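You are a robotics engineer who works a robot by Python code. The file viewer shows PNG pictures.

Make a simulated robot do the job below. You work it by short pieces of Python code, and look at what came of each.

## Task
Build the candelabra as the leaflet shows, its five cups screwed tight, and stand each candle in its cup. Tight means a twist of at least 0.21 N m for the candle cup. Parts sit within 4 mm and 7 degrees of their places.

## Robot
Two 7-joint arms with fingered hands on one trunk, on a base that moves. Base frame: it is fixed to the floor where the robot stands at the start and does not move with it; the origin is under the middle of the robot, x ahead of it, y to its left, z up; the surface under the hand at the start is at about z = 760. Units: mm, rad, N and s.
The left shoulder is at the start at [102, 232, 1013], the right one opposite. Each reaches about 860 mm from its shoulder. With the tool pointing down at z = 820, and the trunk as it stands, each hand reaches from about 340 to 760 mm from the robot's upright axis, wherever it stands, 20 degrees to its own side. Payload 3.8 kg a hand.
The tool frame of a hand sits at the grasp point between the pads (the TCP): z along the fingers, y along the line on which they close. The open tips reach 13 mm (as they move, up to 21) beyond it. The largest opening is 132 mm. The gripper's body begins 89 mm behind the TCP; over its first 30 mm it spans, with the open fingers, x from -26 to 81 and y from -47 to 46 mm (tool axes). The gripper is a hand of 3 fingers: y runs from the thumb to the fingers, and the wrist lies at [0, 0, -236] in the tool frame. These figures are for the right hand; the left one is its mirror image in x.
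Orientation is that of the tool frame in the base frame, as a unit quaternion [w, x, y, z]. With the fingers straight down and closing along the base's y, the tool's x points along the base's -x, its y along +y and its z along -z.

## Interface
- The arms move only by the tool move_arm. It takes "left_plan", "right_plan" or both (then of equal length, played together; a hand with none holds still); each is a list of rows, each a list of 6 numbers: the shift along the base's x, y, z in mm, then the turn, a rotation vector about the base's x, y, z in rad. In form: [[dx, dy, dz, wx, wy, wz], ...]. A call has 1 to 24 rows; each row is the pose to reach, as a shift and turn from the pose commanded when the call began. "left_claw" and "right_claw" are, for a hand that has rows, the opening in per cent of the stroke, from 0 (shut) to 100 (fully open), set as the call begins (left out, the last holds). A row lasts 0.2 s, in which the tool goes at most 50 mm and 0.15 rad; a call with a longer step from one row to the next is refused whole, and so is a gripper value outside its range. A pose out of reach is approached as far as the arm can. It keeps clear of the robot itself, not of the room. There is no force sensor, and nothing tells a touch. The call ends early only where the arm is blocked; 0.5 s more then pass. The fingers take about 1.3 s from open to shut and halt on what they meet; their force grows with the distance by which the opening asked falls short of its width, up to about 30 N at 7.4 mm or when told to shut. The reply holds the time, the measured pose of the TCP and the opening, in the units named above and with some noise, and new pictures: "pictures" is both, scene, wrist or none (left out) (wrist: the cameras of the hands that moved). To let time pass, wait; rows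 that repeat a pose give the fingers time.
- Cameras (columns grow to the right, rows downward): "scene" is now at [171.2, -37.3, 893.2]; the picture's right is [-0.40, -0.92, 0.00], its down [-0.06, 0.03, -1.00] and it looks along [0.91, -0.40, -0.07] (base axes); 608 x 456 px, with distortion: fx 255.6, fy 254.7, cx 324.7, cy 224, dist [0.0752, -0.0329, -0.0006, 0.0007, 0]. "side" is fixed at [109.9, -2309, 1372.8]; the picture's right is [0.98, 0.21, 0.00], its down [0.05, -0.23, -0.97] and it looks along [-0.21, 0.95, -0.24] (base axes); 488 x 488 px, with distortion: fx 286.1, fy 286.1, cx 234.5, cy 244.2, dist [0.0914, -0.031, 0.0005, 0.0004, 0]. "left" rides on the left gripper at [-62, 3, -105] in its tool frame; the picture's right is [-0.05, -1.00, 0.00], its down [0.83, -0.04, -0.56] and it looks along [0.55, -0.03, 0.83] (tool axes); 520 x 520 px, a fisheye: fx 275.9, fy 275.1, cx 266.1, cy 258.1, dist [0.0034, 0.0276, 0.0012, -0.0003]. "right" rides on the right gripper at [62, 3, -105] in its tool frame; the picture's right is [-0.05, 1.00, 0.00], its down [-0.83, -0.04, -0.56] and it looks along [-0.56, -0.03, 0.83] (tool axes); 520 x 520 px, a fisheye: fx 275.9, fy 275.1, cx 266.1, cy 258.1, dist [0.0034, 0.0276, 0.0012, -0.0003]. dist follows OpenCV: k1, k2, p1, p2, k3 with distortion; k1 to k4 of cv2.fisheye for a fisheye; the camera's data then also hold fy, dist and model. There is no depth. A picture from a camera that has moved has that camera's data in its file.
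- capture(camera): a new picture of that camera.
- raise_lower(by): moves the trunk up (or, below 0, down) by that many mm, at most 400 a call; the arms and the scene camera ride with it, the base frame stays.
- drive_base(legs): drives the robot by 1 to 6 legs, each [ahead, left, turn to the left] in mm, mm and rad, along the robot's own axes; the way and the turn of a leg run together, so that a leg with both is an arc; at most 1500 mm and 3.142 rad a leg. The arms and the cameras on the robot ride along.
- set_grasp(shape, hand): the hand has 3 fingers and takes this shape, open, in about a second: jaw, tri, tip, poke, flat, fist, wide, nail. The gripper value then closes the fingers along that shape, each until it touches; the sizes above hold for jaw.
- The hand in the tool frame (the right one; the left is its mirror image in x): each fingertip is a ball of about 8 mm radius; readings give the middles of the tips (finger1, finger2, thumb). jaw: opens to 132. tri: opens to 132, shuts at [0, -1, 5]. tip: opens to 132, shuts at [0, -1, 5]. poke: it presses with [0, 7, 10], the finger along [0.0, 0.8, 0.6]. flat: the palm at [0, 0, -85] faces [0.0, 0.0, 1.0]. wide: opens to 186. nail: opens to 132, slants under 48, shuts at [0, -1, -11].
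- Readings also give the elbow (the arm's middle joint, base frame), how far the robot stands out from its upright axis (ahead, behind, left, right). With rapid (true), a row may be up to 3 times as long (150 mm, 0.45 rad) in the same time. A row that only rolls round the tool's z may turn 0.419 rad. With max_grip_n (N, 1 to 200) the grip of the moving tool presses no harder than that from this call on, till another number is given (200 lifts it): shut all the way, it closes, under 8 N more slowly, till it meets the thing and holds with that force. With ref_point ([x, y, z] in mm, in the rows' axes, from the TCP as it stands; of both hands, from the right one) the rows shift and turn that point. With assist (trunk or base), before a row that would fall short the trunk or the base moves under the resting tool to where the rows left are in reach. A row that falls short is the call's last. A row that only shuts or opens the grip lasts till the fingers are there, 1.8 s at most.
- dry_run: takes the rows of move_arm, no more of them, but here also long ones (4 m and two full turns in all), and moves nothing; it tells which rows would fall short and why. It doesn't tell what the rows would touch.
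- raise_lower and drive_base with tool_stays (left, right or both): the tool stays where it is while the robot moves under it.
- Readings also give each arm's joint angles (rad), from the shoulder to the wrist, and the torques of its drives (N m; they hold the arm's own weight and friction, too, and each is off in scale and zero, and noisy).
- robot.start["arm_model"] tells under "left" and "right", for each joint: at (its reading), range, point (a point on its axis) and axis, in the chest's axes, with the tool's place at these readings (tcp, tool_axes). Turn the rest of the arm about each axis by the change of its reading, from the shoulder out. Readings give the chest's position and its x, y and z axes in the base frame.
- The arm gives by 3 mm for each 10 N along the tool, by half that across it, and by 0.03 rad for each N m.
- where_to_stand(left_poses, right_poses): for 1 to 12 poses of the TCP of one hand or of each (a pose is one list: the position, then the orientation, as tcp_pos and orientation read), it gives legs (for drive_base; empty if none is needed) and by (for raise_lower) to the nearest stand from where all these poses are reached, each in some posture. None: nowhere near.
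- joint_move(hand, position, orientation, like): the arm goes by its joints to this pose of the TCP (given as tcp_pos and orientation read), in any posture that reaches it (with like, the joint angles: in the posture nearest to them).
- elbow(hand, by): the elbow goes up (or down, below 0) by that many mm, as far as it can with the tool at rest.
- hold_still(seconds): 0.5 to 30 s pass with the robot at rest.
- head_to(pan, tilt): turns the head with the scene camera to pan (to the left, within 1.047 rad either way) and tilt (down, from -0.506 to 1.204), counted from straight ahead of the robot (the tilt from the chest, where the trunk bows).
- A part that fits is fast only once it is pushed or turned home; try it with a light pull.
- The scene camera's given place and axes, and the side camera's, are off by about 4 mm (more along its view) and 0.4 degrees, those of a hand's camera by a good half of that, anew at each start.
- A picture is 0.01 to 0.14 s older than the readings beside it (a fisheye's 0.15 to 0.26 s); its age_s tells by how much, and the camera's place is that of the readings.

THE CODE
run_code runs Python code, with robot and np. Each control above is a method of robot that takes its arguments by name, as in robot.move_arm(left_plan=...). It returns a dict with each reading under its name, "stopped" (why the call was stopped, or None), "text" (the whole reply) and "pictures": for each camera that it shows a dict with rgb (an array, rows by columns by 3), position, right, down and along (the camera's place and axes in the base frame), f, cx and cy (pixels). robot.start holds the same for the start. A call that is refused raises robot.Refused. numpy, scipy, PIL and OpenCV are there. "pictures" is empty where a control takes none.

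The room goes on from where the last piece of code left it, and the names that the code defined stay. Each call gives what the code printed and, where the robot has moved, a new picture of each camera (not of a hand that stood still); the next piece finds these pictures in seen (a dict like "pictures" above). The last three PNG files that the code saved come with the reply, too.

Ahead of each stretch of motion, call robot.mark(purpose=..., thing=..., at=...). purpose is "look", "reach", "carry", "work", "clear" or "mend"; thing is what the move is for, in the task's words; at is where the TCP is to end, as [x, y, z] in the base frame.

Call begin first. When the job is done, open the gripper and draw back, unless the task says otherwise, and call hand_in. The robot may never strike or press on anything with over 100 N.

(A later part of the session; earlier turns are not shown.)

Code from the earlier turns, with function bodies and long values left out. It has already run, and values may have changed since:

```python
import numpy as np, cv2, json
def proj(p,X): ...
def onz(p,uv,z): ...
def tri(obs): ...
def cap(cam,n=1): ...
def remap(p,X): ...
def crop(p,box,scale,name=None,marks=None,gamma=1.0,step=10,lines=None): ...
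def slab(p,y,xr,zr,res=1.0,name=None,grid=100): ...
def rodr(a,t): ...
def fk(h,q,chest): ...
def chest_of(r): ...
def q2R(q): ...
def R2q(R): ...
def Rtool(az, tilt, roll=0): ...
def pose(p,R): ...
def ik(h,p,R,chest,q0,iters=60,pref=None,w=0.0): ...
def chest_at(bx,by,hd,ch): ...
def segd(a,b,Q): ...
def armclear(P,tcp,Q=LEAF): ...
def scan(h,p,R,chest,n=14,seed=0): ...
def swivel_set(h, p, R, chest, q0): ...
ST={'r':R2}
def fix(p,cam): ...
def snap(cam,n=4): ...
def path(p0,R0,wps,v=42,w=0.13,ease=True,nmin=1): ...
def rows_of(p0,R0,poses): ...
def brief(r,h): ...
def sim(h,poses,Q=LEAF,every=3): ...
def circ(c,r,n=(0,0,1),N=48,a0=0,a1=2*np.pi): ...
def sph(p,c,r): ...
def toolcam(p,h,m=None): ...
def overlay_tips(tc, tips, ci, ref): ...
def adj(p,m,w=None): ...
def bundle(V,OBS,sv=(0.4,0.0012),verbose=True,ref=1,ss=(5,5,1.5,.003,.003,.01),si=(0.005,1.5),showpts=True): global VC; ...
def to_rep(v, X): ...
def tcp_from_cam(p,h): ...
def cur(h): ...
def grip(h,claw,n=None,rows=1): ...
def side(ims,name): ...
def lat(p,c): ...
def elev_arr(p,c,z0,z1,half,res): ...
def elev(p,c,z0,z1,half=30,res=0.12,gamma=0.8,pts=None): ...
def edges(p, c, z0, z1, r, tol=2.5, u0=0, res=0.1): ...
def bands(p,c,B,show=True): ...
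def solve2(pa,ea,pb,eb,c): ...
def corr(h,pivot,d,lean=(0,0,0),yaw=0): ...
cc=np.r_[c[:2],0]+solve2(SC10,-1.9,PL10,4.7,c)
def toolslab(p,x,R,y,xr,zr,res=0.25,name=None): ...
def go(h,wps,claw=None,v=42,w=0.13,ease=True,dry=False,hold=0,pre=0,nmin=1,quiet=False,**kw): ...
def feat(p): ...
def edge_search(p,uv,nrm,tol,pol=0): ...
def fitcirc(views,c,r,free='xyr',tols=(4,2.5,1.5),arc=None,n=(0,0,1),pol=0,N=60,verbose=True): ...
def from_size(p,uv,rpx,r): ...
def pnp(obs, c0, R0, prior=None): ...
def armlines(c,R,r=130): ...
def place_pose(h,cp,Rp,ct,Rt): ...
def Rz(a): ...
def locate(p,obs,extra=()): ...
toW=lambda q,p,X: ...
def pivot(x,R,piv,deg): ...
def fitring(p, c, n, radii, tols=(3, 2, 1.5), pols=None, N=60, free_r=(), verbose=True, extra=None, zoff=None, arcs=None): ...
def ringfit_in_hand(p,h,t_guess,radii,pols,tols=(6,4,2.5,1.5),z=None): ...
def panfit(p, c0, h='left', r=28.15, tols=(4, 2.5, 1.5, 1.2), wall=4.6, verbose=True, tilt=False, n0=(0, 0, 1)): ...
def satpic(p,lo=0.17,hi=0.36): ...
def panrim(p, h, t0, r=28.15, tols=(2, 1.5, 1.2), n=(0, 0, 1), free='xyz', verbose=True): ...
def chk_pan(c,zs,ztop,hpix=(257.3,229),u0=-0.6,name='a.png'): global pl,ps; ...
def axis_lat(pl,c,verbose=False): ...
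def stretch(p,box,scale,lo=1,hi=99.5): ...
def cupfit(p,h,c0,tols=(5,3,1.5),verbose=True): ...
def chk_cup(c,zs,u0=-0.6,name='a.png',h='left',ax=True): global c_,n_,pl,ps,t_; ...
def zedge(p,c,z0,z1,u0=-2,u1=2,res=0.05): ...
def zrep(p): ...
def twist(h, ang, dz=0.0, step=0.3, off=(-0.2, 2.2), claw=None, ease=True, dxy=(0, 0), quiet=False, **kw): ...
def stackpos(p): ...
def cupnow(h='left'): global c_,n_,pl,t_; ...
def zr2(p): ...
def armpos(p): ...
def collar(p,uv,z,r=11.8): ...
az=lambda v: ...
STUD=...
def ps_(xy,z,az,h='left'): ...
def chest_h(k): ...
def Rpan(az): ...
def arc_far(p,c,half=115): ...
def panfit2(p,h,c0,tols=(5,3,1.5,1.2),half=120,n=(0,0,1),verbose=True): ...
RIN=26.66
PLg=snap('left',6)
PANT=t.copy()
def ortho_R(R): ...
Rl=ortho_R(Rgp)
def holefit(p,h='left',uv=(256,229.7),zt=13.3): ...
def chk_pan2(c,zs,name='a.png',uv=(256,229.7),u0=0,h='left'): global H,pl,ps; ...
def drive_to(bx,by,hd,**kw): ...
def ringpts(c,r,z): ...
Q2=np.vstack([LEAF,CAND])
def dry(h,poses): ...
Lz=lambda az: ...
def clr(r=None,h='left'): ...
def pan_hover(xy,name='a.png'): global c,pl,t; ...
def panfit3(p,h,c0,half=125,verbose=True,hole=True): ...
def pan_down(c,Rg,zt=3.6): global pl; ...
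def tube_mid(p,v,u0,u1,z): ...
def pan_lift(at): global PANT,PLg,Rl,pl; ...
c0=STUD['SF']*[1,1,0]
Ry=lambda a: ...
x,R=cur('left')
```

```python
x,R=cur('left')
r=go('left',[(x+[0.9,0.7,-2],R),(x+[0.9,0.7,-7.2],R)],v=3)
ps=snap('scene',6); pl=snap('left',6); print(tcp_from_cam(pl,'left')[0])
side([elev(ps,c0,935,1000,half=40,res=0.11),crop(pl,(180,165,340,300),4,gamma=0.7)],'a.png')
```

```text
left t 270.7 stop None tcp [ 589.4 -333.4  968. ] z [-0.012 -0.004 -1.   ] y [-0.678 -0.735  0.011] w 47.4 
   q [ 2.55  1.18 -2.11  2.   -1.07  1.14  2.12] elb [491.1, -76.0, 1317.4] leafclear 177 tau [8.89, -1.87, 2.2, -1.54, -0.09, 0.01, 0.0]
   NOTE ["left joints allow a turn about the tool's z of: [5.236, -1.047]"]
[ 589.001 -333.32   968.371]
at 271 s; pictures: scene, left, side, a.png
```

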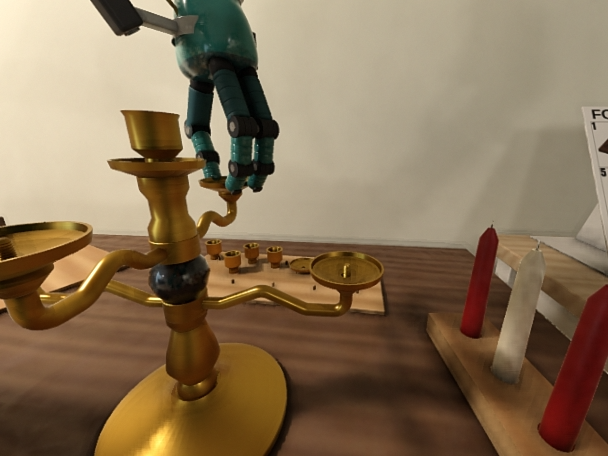

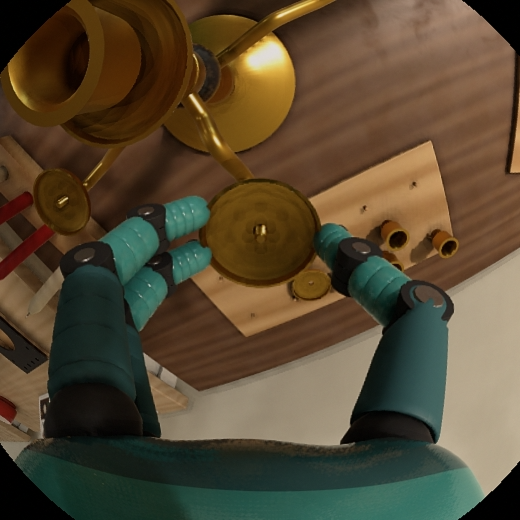

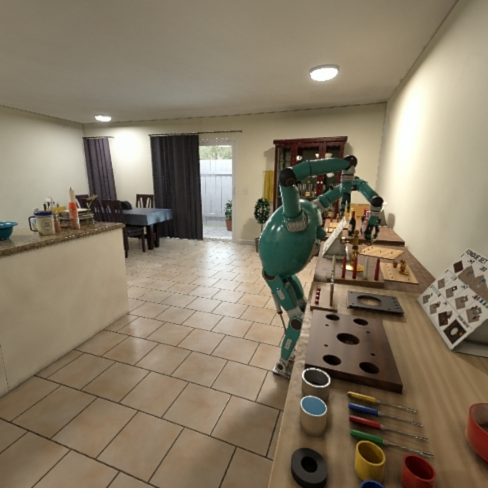

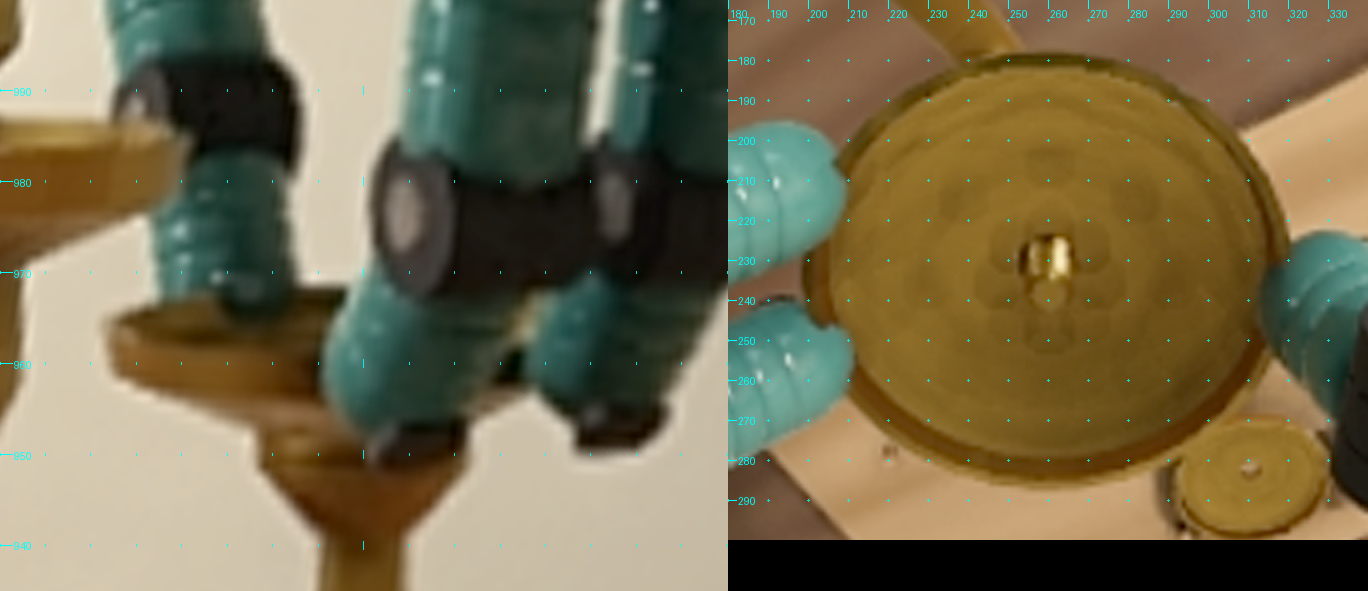

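```python
robot.mark(purpose='clear',thing='drip pan',at=[589,-333,1005])
r=grip('left',48)
P3,_=panfit3(PLg,'left',onz(PLg,(347,101),777),half=170)
for uv in ((432,69),(311,179)): w_=onz(PLg,uv,773); print(w_.round(),np.degrees(np.arctan2(*(w_-P3)[[1,0]])).round(),np.linalg.norm(w_-P3).round())
x,R=cur('left'); Rg=Rpan(-80); pg=np.r_[P3[:2],777]-Rg@np.array([0.9,1.8,5.0])
wps=[(x+[0,0,30],R),((690,-370,985),Rtool(-60,0,180)),((760,-398,895),Rg),(pg+[0,0,44],Rg)]
poses=path(x,R,wps+[(pg,Rg)],36,0.14); sim('left',poses,Q=Q2,every=2)
```

```text
left t 272.0 stop None tcp [ 589.4 -333.5  968.1] z [-0.012 -0.004 -1.   ] y [-0.678 -0.735  0.011] w 62.7 
   q [ 2.55  1.18 -2.11  2.   -1.07  1.14  2.12] elb [491.1, -76.0, 1317.4] leafclear 177 tau [9.58, -1.11, 2.31, -1.66, -0.17, 0.04, -0.03]
   NOTE ["left joints allow a turn about the tool's z of: [5.236, -1.047]"]
   tips [[-11.8, 38.7, 4.5], [12.6, 38.9, 4.5], [0.2, -40.7, 4.8]]
circle [ 769.85 -398.98  777.07   26.66] med res 0.07
  pan in tool [-63.16 -30.81   3.8 ] start [ 769.6 -399.   777. ]
[ 790. -363.  773.] 60.0 41.0
[ 779. -435.  773.] -76.0 37.0
0 [ 589. -333.  988.] [ 2.58  1.18 -2.09  1.98 -1.04  1.19  2.1 ] elb [ 488.  -70. 1322.] clr 49 err 0.0 0.0
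2 [ 637. -351.  994.] [ 2.5   1.1  -2.04  1.76 -1.02  1.24  1.83] elb [ 505.  -96. 1312.] clr 77 err 0.0 0.0
4 [ 700. -374.  980.] [ 2.38  0.96 -1.99  1.46 -1.    1.29  1.51] elb [ 530. -138. 1285.] clr 94 err 0.0 0.0
6 [ 744. -393.  931.] [ 2.22  0.82 -1.95  1.19 -1.01  1.28  1.21] elb [ 552. -177. 1239.] clr 103 err 0.0 0.0
8 [ 767. -398.  866.] [ 2.08  0.72 -1.94  1.02 -1.04  1.23  1.02] elb [ 564. -200. 1190.] clr 113 err 0.0 0.0
10 [ 772. -398.  798.] [ 1.96  0.64 -1.95  0.93 -1.05  1.15  0.98] elb [ 568. -214. 1146.] clr 92 err 0.0 0.0
11 [ 772. -398.  782.] [ 1.93  0.63 -1.95  0.9  -1.06  1.13  0.98] elb [ 568. -217. 1135.] clr 80 err 0.0 0.0
at 272 s; pictures: scene, left, side
```

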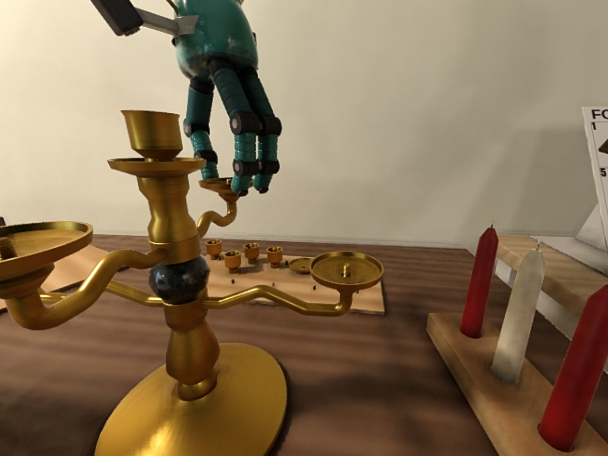

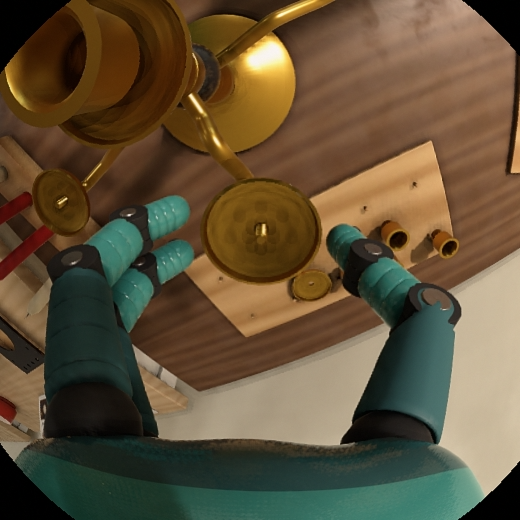

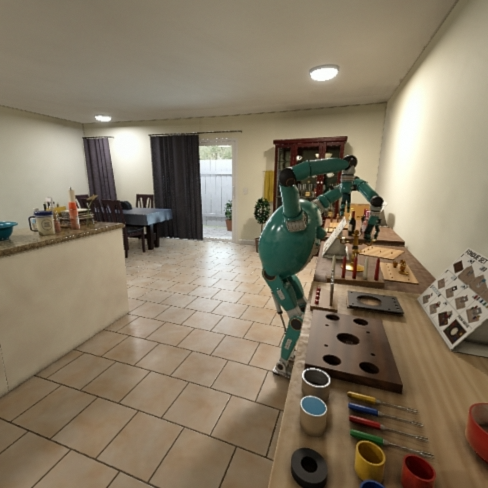

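```python
robot.mark(purpose='reach',thing='drip pan',at=[float(v) for v in pg])
wps=[(x+[0,0,32],R),((690,-370,990),Rtool(-60,0,180)),((760,-398,895),Rg),(pg+[0,0,44],Rg)]
r=go('left',wps,v=38,hold=2)
pl=snap('left',6); c,t=panfit3(pl,'left',(P3[0],P3[1],777)); clr()
u,v=proj(pl,c); crop(pl,(u-100,v-70,u+100,v+70),5,'a.png',gamma=0.7,lines=[circ(c,RIN)])
```

```text
left t 274.8 stop None tcp [ 772.7 -396.7  825.1] z [-0.011 -0.007 -1.   ] y [-0.984 -0.179  0.012] w 62.7 
   q [ 1.97  0.67 -1.91  0.95 -1.08  1.19  1.  ] elb [568.8, -208.5, 1161.3] leafclear 112 tau [15.74, 2.9, 1.32, -1.56, -0.21, -0.02, 0.01]
   NOTE ["left joints allow a turn about the tool's z of: [4.014, -2.094]"]
circle [ 769.51 -397.95  780.18   26.66] med res 0.21
  pan in tool [-0.76  2.06 43.23] start [ 769.9 -399.5  777. ]
clear of candelabra 105 leaflet 112
at 275 s; pictures: scene, left, side, a.png
```

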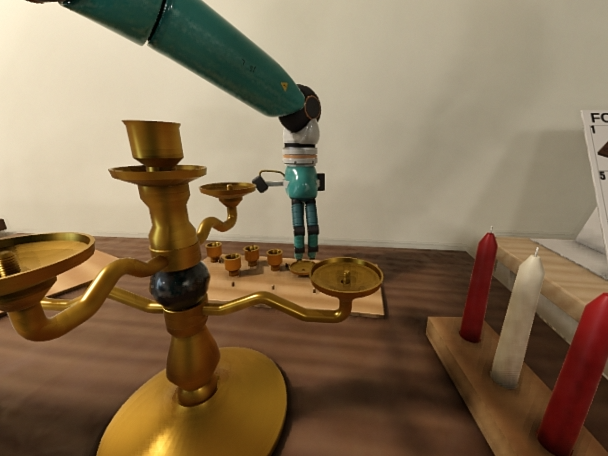

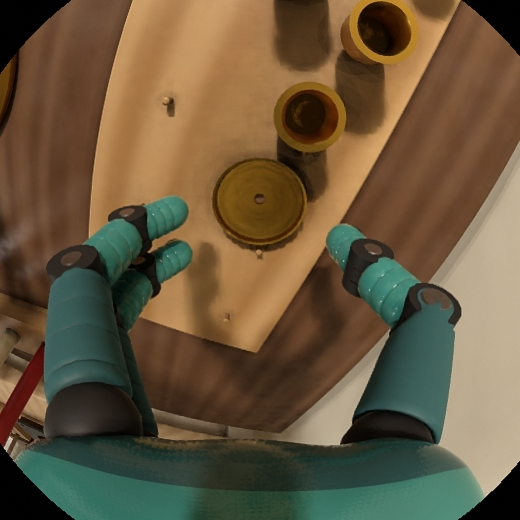

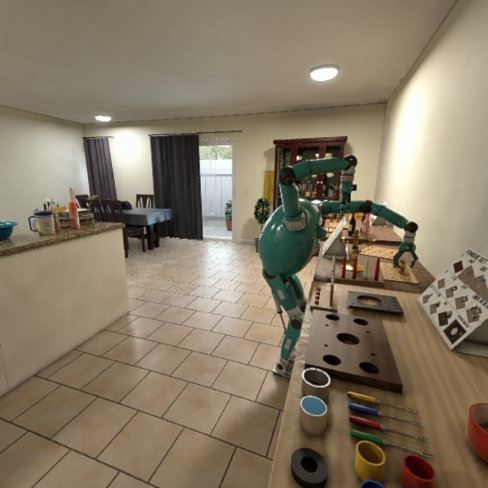

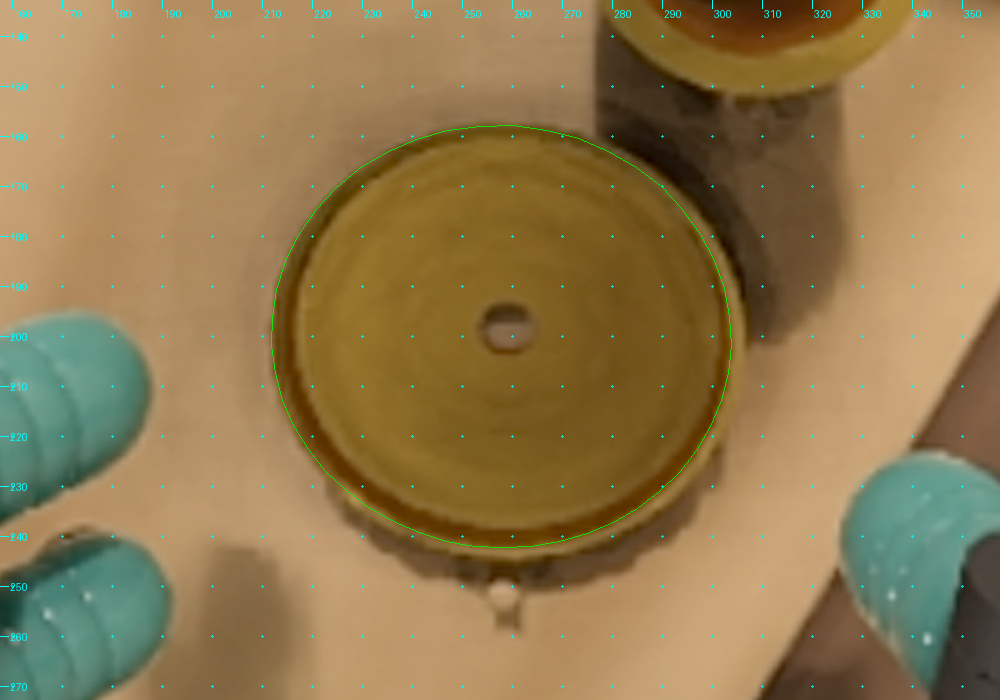

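```python
hh=onz(pl,(259.1,198.3),768.4); print(hh)
c,t=pan_down(np.r_[hh[:2],776.8],Rg)
```

```text
[ 770.391 -399.672  768.4  ]
[ 771.972 -398.479  780.369]
left t 276.2 stop None tcp [ 771.9 -397.2  783. ] z [-0.012 -0.005 -1.   ] y [-0.985 -0.17   0.013] w 62.5 
   q [ 1.89  0.62 -1.92  0.88 -1.09  1.14  0.97] elb [565.2, -215.6, 1133.1] leafclear 101 tau [14.66, 2.38, 0.89, -1.05, -0.11, -0.17, 0.0]
   NOTE ["left joints allow a turn about the tool's z of: [4.014, -2.094]"]
[ 772.049 -397.432  780.641]
circle [ 770.85 -399.91  775.76   26.66] med res 0.1
  pan in tool [2.22 1.53 4.91] start [ 770.4 -399.7  775.9]
clear of candelabra 74 leaflet 101
at 276 s; pictures: scene, left, side, a.png
```

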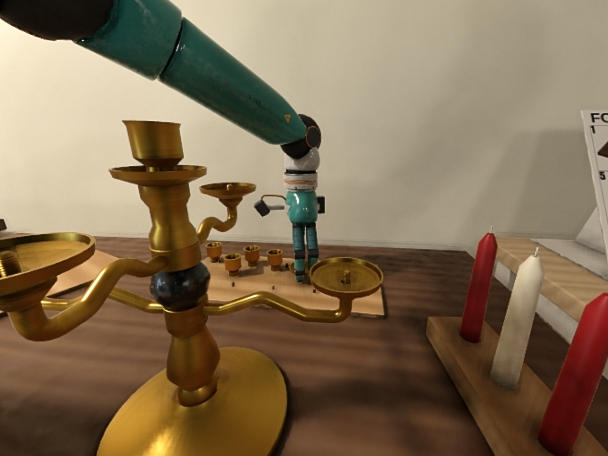

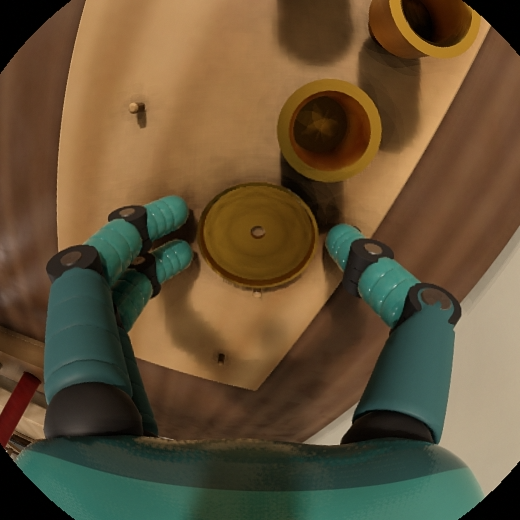

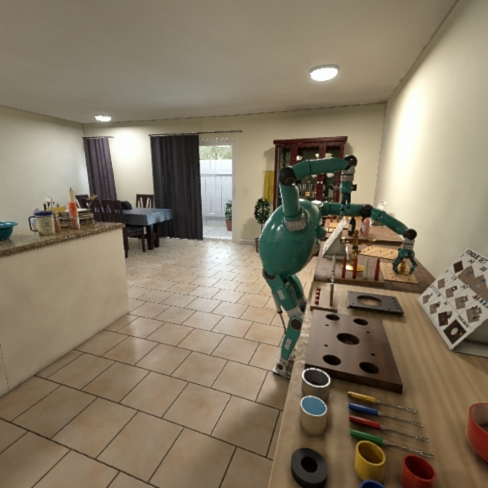

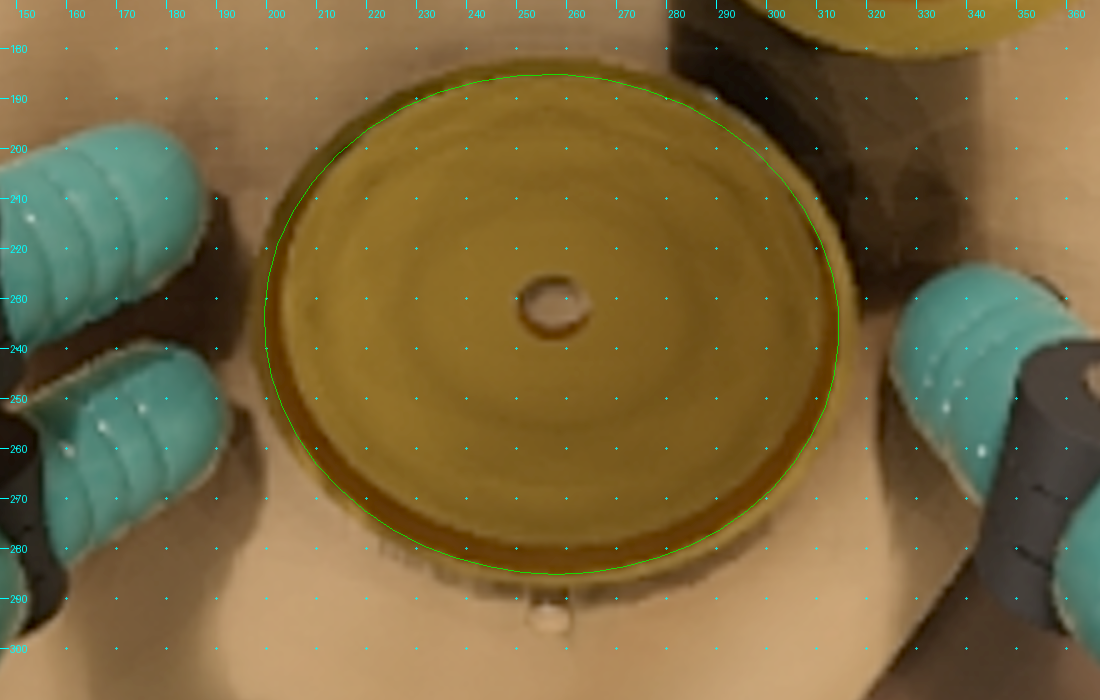

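```python
robot.mark(purpose='reach',thing='drip pan',at=[772.,-397.,781.])
pan_lift(STUD['LL']+[0,0,16])
print(PANT, Rl.round(3))
```

```text
left t 276.9 stop None tcp [ 772.4 -397.6  783.2] z [-0.008 -0.004 -1.   ] y [-0.985 -0.17   0.009] w 50.3 
   q [ 1.9   0.62 -1.92  0.89 -1.1   1.14  0.98] elb [565.2, -215.6, 1133.1] leafclear 101 tau [14.34, 2.51, 0.78, -0.78, 0.01, 0.16, 0.0]
   NOTE ["left joints allow a turn about the tool's z of: [4.014, -2.094]"]
   tips [[-12.5, 33.0, 5.2], [12.2, 31.1, 4.8], [0.1, -34.9, 3.7]]
left t 277.6 stop None tcp [ 772.4 -397.6  783.1] z [-0.011 -0.004 -1.   ] y [-0.985 -0.17   0.012] w 46.6 
   q [ 1.9   0.62 -1.92  0.88 -1.1   1.14  0.97] elb [567.0, -213.7, 1134.0] leafclear 101 tau [13.86, 2.17, 0.99, -1.24, 0.01, 0.37, -0.05]
   NOTE ["left joints allow a turn about the tool's z of: [4.014, -2.094]"]
   tips [[-11.7, 30.1, 4.8], [11.9, 29.6, 5.6], [-0.1, -33.5, 3.6]]
left t 278.7 stop None tcp [ 772.3 -396.5  796. ] z [-0.015 -0.006 -1.   ] y [-0.985 -0.17   0.016] w 46.7 
   q [ 1.92  0.64 -1.91  0.91 -1.09  1.16  0.98] elb [568.3, -213.3, 1141.6] leafclear 104 tau [15.95, 2.86, 1.42, -1.8, -0.16, 0.16, -0.03]
   NOTE ["left joints allow a turn about the tool's z of: [4.014, -2.094]"]
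[[-11.7, 30.1, 4.8], [12.5, 29.9, 5.6], [-0.1, -33.5, 3.6]]
circle [ 770.8  -399.96  792.3    26.66] med res 0.1
  pan in tool [1.55 0.5  3.62] start [ 769.2 -399.7  791.4]
[1.547 0.504 3.62 ] [[ 0.17  -0.985 -0.012]
 [-0.986 -0.17  -0.006]
 [ 0.004  0.013 -1.   ]]
at 279 s; pictures: scene, left, side, a.png
```

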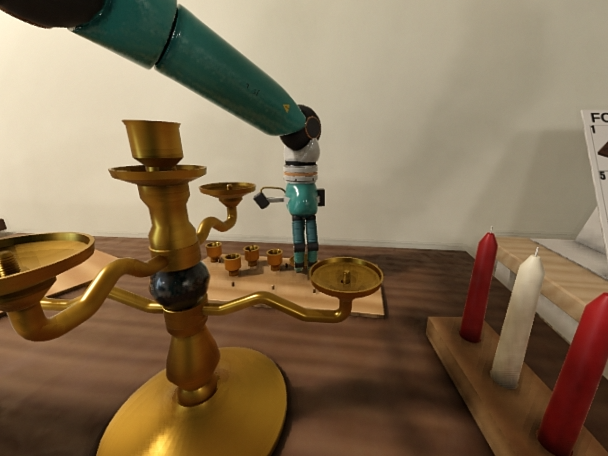

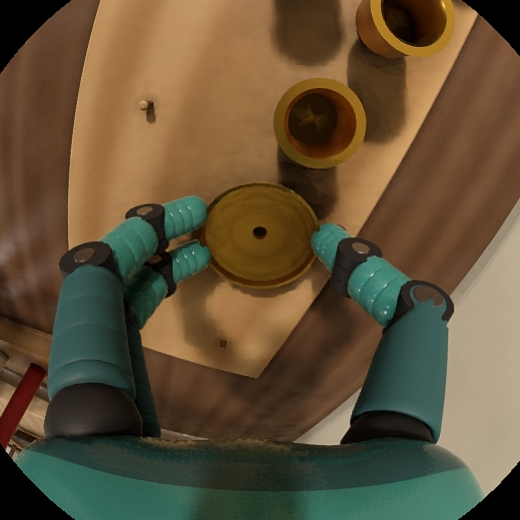

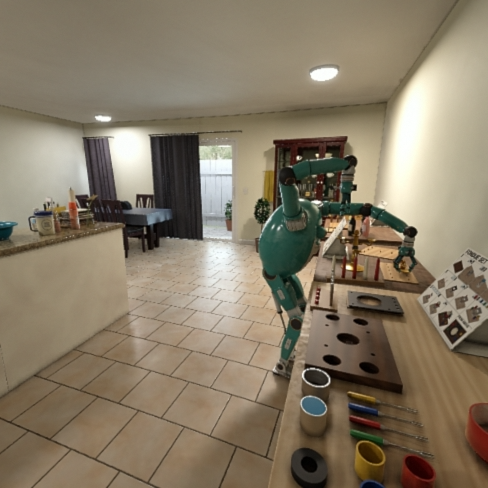

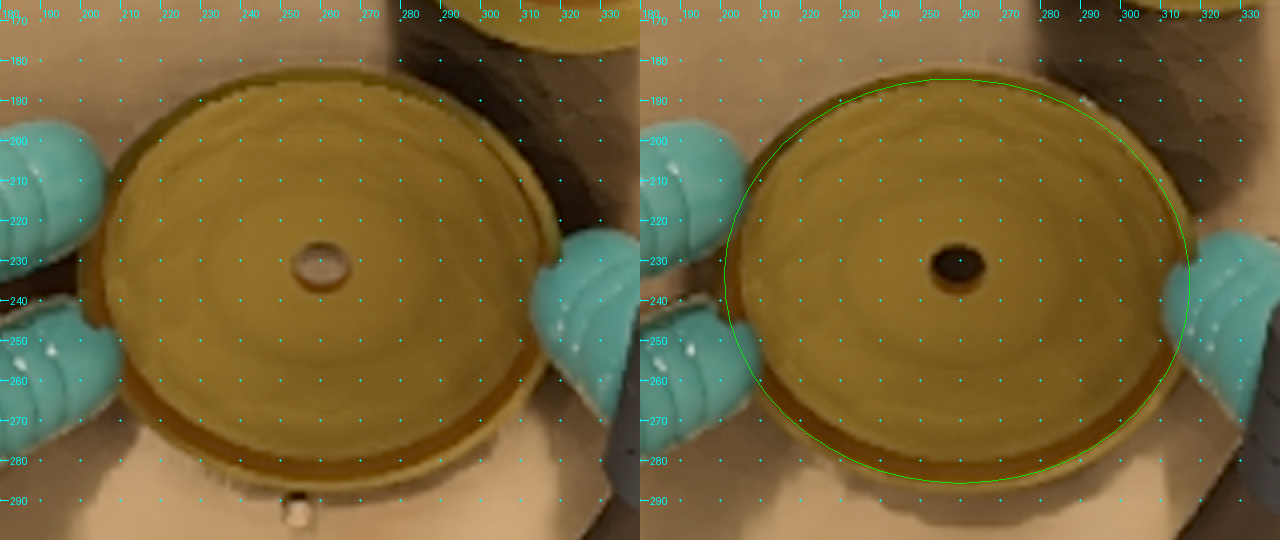

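```python
pl=snap('left',6); H=holefit(pl,uv=(259.5,231))
R1=Rz(-17)@Rl
pLL=np.r_[STUD['LL'][:2],913.7+10+11.7]-R1@PANT
x,R=cur('left'); print(x,pLL)
wps=[(x+[-2,6,40],Rl),(np.array([735,-310,905.]),Rz(-4)@Rl),(np.array([620,-200,960.]),Rz(-12)@Rl),(pLL+[18,2,22],R1),(pLL+[0,0,8],R1)]
ps_=go('left',wps,dry=True)
sim('left',ps_,Q=Q2,every=2)
```

```text
circle [ 770.97 -401.08  782.61    3.5 ] med res 0.08
hole tool [ 2.66  0.38 13.31]
[ 771.086 -398.328  795.908] [ 517.742 -186.52   939.007]
0 [ 770. -396.  818.] [ 1.96  0.67 -1.91  0.95 -1.09  1.18  1.  ] elb [ 566. -206. 1158.] clr 110 err 0.0 0.0
3 [ 741. -321.  898.] [ 2.12  1.   -1.93  1.36 -1.12  1.21  1.01] elb [ 548. -114. 1228.] clr 129 err 0.0 0.0
6 [ 675. -235.  947.] [ 2.27  1.36 -1.97  1.76 -1.19  1.27  0.98] elb [ 493.  -14. 1263.] clr 154 err 0.0 0.0
9 [ 570. -188.  961.] [ 2.39  1.69 -2.    2.2  -1.28  1.34  1.03] elb [ 422.   64. 1257.] clr 96 err 0.0 0.0
11 [ 518. -187.  947.] [ 2.4   1.77 -2.01  2.39 -1.34  1.33  1.12] elb [ 403.   81. 1248.] clr 55 err 0.0 0.0
12 rows every row is in reach
0 [ 770. -396.  818.] [ 1.96  0.67 -1.91  0.95 -1.09  1.18  1.  ] elb [ 566. -206. 1158.] clr 106 err 0.0 0.0
2 [ 755. -353.  879.] [ 2.08  0.88 -1.92  1.22 -1.1   1.21  1.01] elb [ 559. -150. 1209.] clr 90 err 0.0 0.0
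4 [ 723. -291.  916.] [ 2.17  1.12 -1.95  1.49 -1.14  1.22  1.  ] elb [ 534.  -80. 1244.] clr 73 err 0.0 0.0
6 [ 675. -235.  947.] [ 2.27  1.36 -1.97  1.76 -1.19  1.27  0.98] elb [ 493.  -14. 1263.] clr 79 err 0.0 0.0
8 [ 609. -197.  960.] [ 2.36  1.59 -1.99  2.05 -1.25  1.32  1.  ] elb [ 444.   43. 1263.] clr 93 err 0.0 0.0
10 [ 531. -185.  959.] [ 2.42  1.76 -1.99  2.34 -1.3   1.36  1.08] elb [ 404.   80. 1251.] clr 65 err 0.0 0.0
11 [ 518. -187.  947.] [ 2.4   1.77 -2.01  2.39 -1.34  1.33  1.12] elb [ 403.   81. 1248.] clr 55 err 0.0 0.0
at 279 s; pictures: scene, side
```

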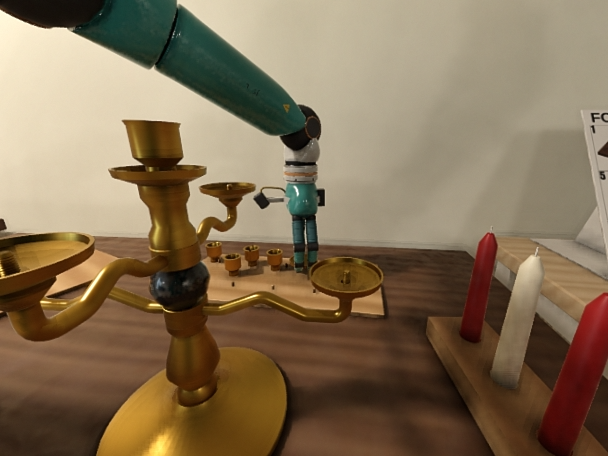

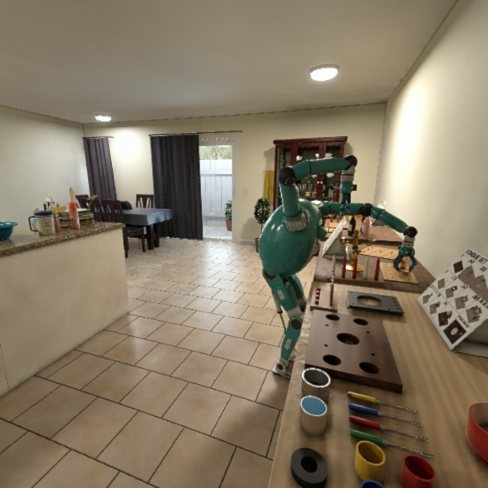

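```python
robot.mark(purpose='look',thing='left end of the long arm',at=[float(v) for v in x])
r=robot.head_to(pan=1.04,tilt=0.1); ST['r']=r; print(r['stopped'],r['head pan, tilt'])
ps=snap('scene',8); print(ps['position'],ps['along'])
c=STUD['LL']
im=elev(ps,c,860,960,half=50,res=0.14); im.save('a.png')
```

```text
None [0.799, 0.098]
[ 301.438 -370.383 1026.538] [ 0.851  0.516 -0.1  ]
at 280 s; pictures: scene, side, a.png
```

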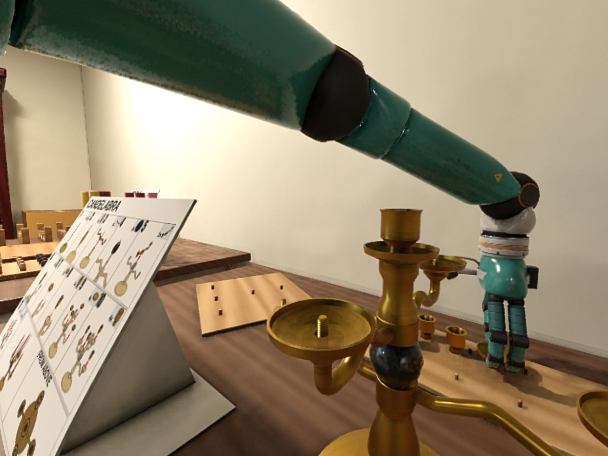

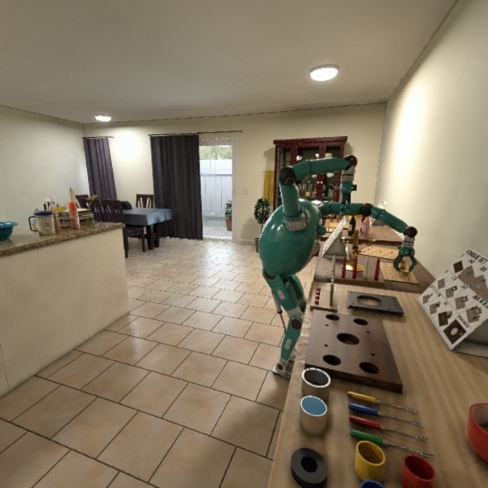

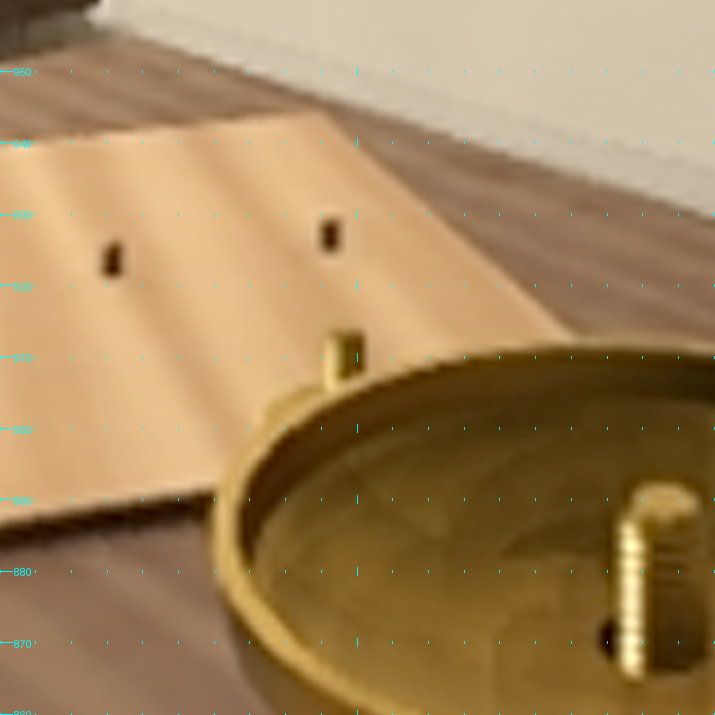

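```python
print(r['text'].split('\n')[:3], [l for l in r['text'].split('\n') if 'head' in l])
o,pts=bands(ps,c,[(908.5,912,2.7,1.5,-1.7)])
PS_LL=ps
cLL=STUD['LL']+lat(ps,c)*o[0,1]; print(cLL)
pLL=np.r_[cLL[:2],913.5+10+11.7]-R1@(PANT+[0.6,0,0])
wps=[(x+[-2,6,40],Rl),(np.array([735,-310,905.]),Rz(-4)@Rl),(np.array([620,-200,960.]),Rz(-12)@Rl),(pLL+[18,2,16],R1),(pLL,R1)]
robot.mark(purpose='carry',thing='drip pan',at=[float(v) for v in pLL-[0,0,20]])
r=go('left',wps,v=40,hold=2)
ps=snap('scene',8); pl=snap('left',8); H=holefit(pl,uv=(259.5,231))
side([elev(ps,cLL,870,970,half=50,res=0.15),crop(pl,(160,60,360,300),3,gamma=0.7,step=20,marks=[cLL,cLL+[0,0,13]])],'a.png')
```

```text
['time_s: 280.1', 'left_tcp_pos: [772.2, -396.5, 796.0]', 'left_orientation: [0.007, 0.765, -0.644, -0.005]'] ['robot x, y, heading: [117.4, -388.6, -0.253]', 'head pan, tilt: [0.799, 0.098]']
scene lat [ 0.65 -0.76  0.  ] z910:-0.83(r2.0)
[ 516.466 -187.369  900.5  ]
left t 283.1 stop None tcp [ 520.5 -183.2  938.9] z [-0.017  0.001 -1.   ] y [-0.992  0.121  0.017] w 46.5 
   q [ 2.35  1.77 -1.98  2.39 -1.36  1.32  1.12] elb [405.8, 79.4, 1242.9] leafclear 54 tau [3.71, -3.86, 2.18, -0.3, -0.21, -0.04, 0.03]
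   NOTE ["left joints allow a turn about the tool's z of: [4.014, -1.745]"]
circle [ 519.22 -186.02  923.47    3.5 ] med res 0.15
hole tool [ 2.95  0.26 13.31]
at 283 s; pictures: scene, left, side, a.png
```

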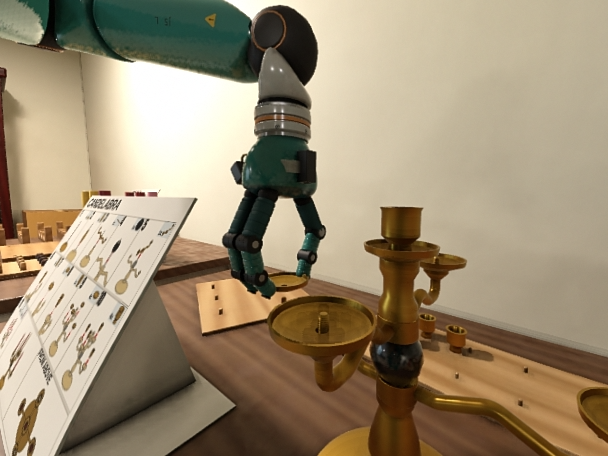

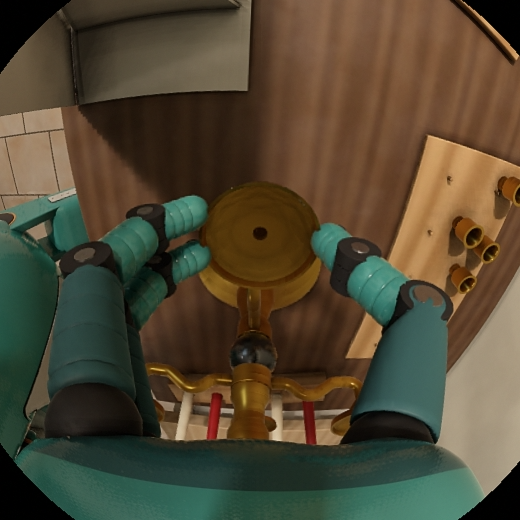

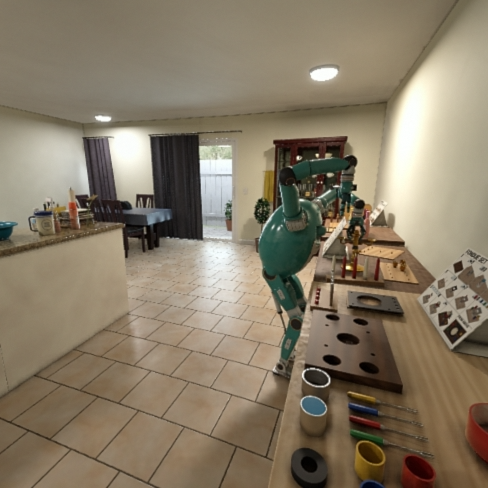

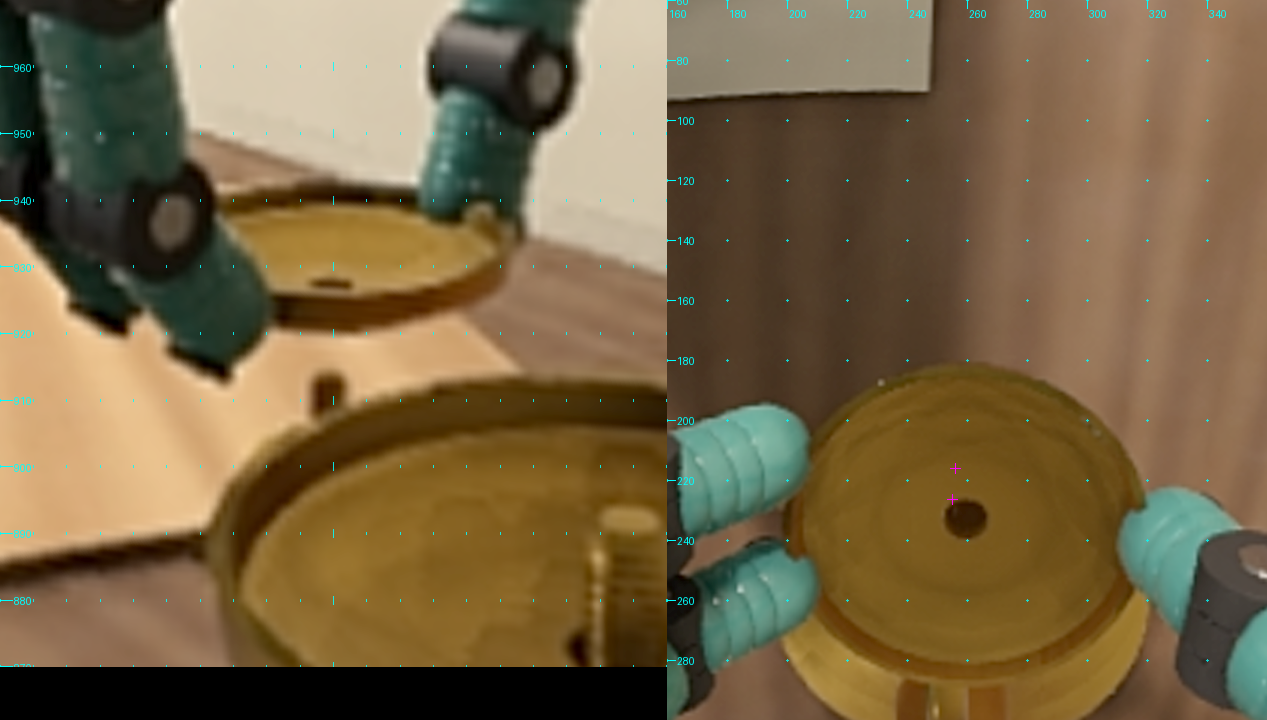

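```python
X1=tube_mid(pl,296,237,272,880); X2=tube_mid(pl,305,237,272,882)
a=np.degrees(np.arctan2(*(pl['position']-cc)[[1,0]])) if len(cc)==3 else None
print(cc)
Cf=fitcirc(pl,(500,-317,766.3),77.5,free='xy',tols=(5,3,1.5),arc=(-60,-20))
o,pts=bands(ps,cLL,[(908.5,912,2.5,1.2,-0.8)])
side([crop(pl,(200,260,320,400),5,gamma=0.7,lines=[[cLL+[0,0,-20],[500,-317,880]],([H*[1,1,0]+[0,0,880],[500,-317,880]],1)]),elev(ps,cLL,895,945,half=30,res=0.09,pts=pts)],'a.png')
print(H, lat(ps,cLL)@(H-cLL))
```

```text
296 nan 268.9 [nan nan nan]
305 233.4 269.6 [ 504.4 -272.7  882. ]
[ 500.01  -316.597    0.   ]
circle [ 501.23 -315.99  766.3    77.5 ] med res 0.06
scene lat [ 0.65 -0.76  0.  ] z910:-0.70(r2.6)
[ 519.225 -186.021  923.469] 0.7577462762405134
at 283 s; pictures: a.png
```

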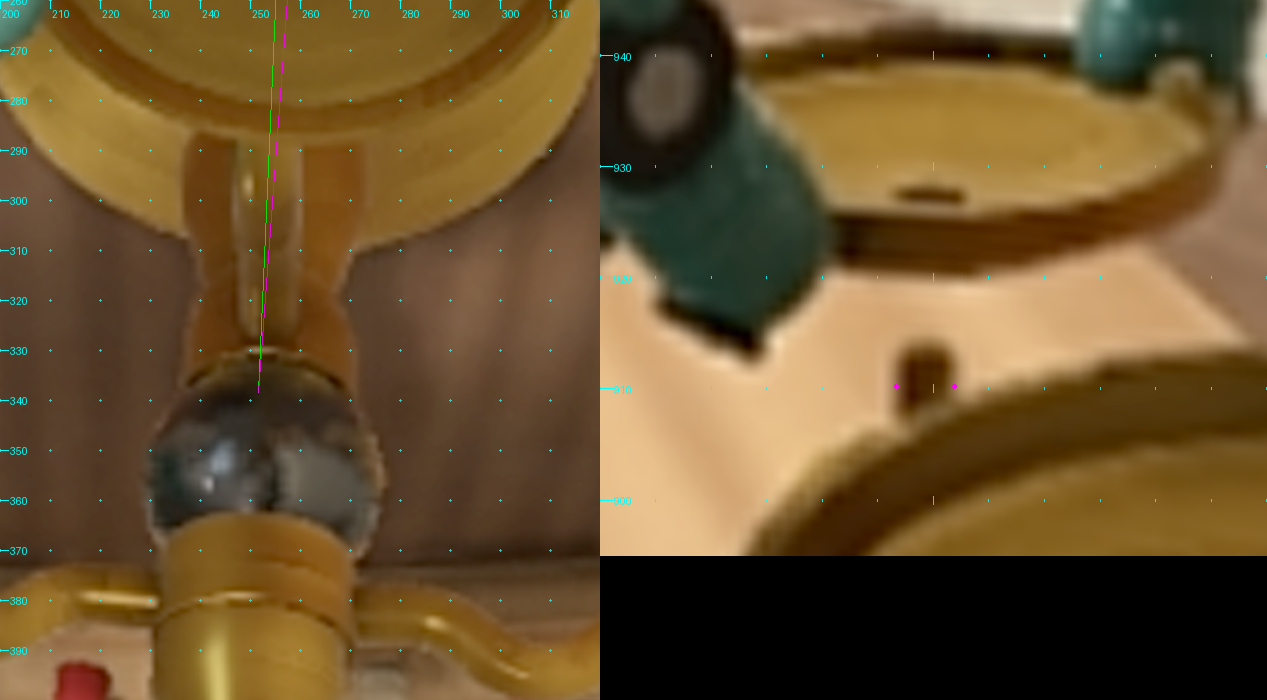

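```python
x,R=cur('left')
r=go('left',[(x+[-3.0,-2.4,-8.0],R)],v=4,nmin=3,hold=1)
chk_pan2(cLL,913.3,uv=(259.5,231))
```

```text
left t 284.2 stop None tcp [ 514.9 -186.7  932.2] z [-0.017  0.001 -1.   ] y [-0.992  0.121  0.017] w 46.5 
   q [ 2.34  1.76 -1.98  2.41 -1.37  1.31  1.15] elb [407.1, 79.5, 1243.1] leafclear 53 tau [4.35, -3.25, 2.09, -0.37, -0.13, 0.05, -0.01]
   NOTE ["left joints allow a turn about the tool's z of: [4.014, -1.745]"]
circle [ 513.61 -189.26  918.01    3.5 ] med res 0.14
hole tool [ 2.97  0.29 13.31]
tcp [ 514.49 -186.36  931.31]
at 284 s; pictures: scene, left, side, a.png
```

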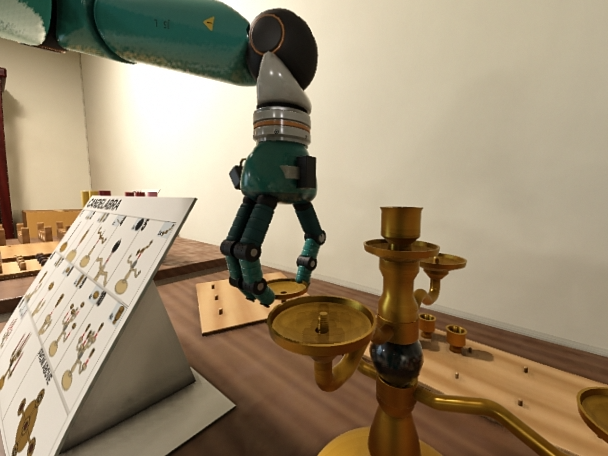

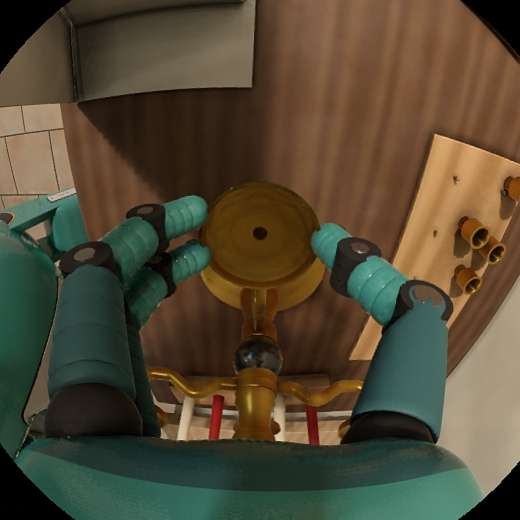

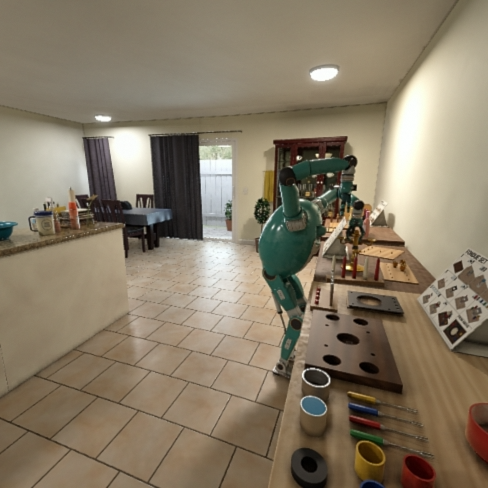

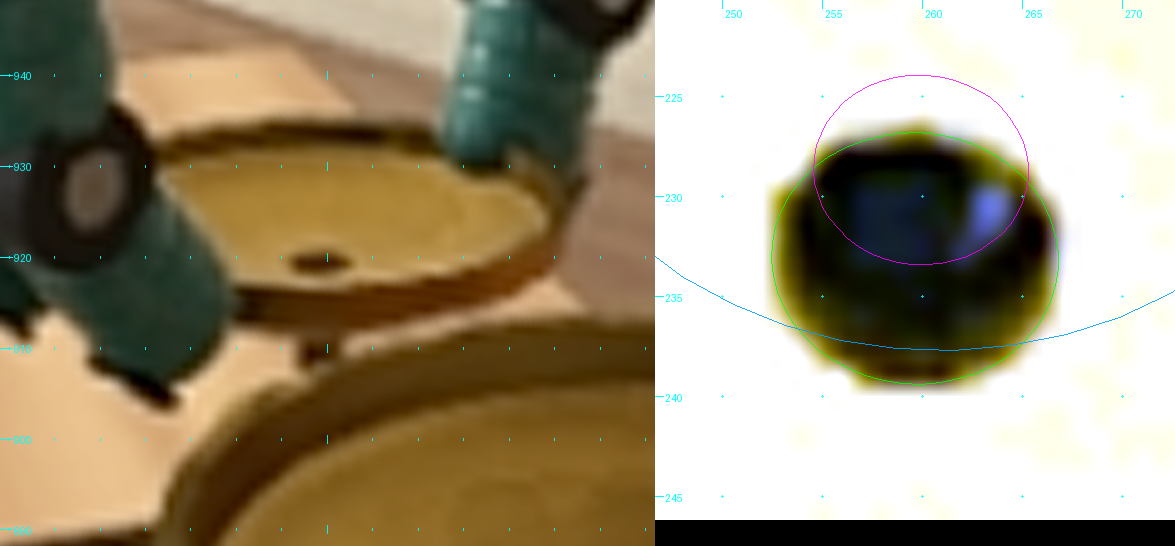

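```python
pl=snap('left',24)
Cf=fitcirc(pl,(501,-316,766.3),77.5,free='xy',tols=(5,3,1.5),arc=(-60,-20))
u,v=proj(pl,H)
f=pl['rgb'].astype(float)
print(np.round(f[226:241,252:268].sum(2)).astype(int))
qs=stretch(pl,(u-4,v-4,u+5,v+4),1,0,100)
side([crop(pl,(225,275,295,375),7,gamma=0.7,lines=[([H*[1,1,0]+[0,0,880],[Cf[0],Cf[1],880]],1)]),crop(qs,(u-13,v-13,u+13,v+13),24,step=5,lines=[circ(H,3.5),(circ(np.r_[H[:2],913.3],2.7),1)])],'a.png')
```

```text
circle [ 500.14 -316.78  766.3    77.5 ] med res 0.08
[[163 167 169 173 174 164 150 133 130 157 160 165 165 162 158 158]
 [167 171 165 144 111 103  92  76  71  98 112 126 146 159 162 158]
 [171 173 140  82  37  36  37  34  35  36  52  74 105 134 163 162]
 [176 162  98  40  29  37  39  41  40  37  36  57  70  79 158 166]
 [178  92  52  41  34  42  44  44  42  41  41  73  79  54 101 150]
 [190  78  39  41  36  42  44  43  41  42  48  75  72  40  55 124]
 [174  78  39  37  36  42  44  43  42  42  54  62  52  35  38 116]
 [147  75  43  35  39  44  44  44  42  45  54  45  36  36  49 126]
 [143  80  49  37  38  39  39  40  40  37  39  38  38  40  66 134]
 [169  97  59  48  41  39  39  40  40  39  38  37  43  51  74 140]
 [175 119  76  56  48  46  41  38  39  39  47  50  53  65  98 147]
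 [170 146 106  70  52  48  44  44  44  42  52  55  65  91 131 154]
 [164 169 144 103  68  54  49  51  54  50  57  63  82 123 161 162]
 [161 167 167 161 140  86  61  54  57  56  87 112 136 161 162 159]
 [161 163 164 164 160 145 139 140 140 138 147 149 154 159 157 156]]
at 284 s; pictures: a.png
```

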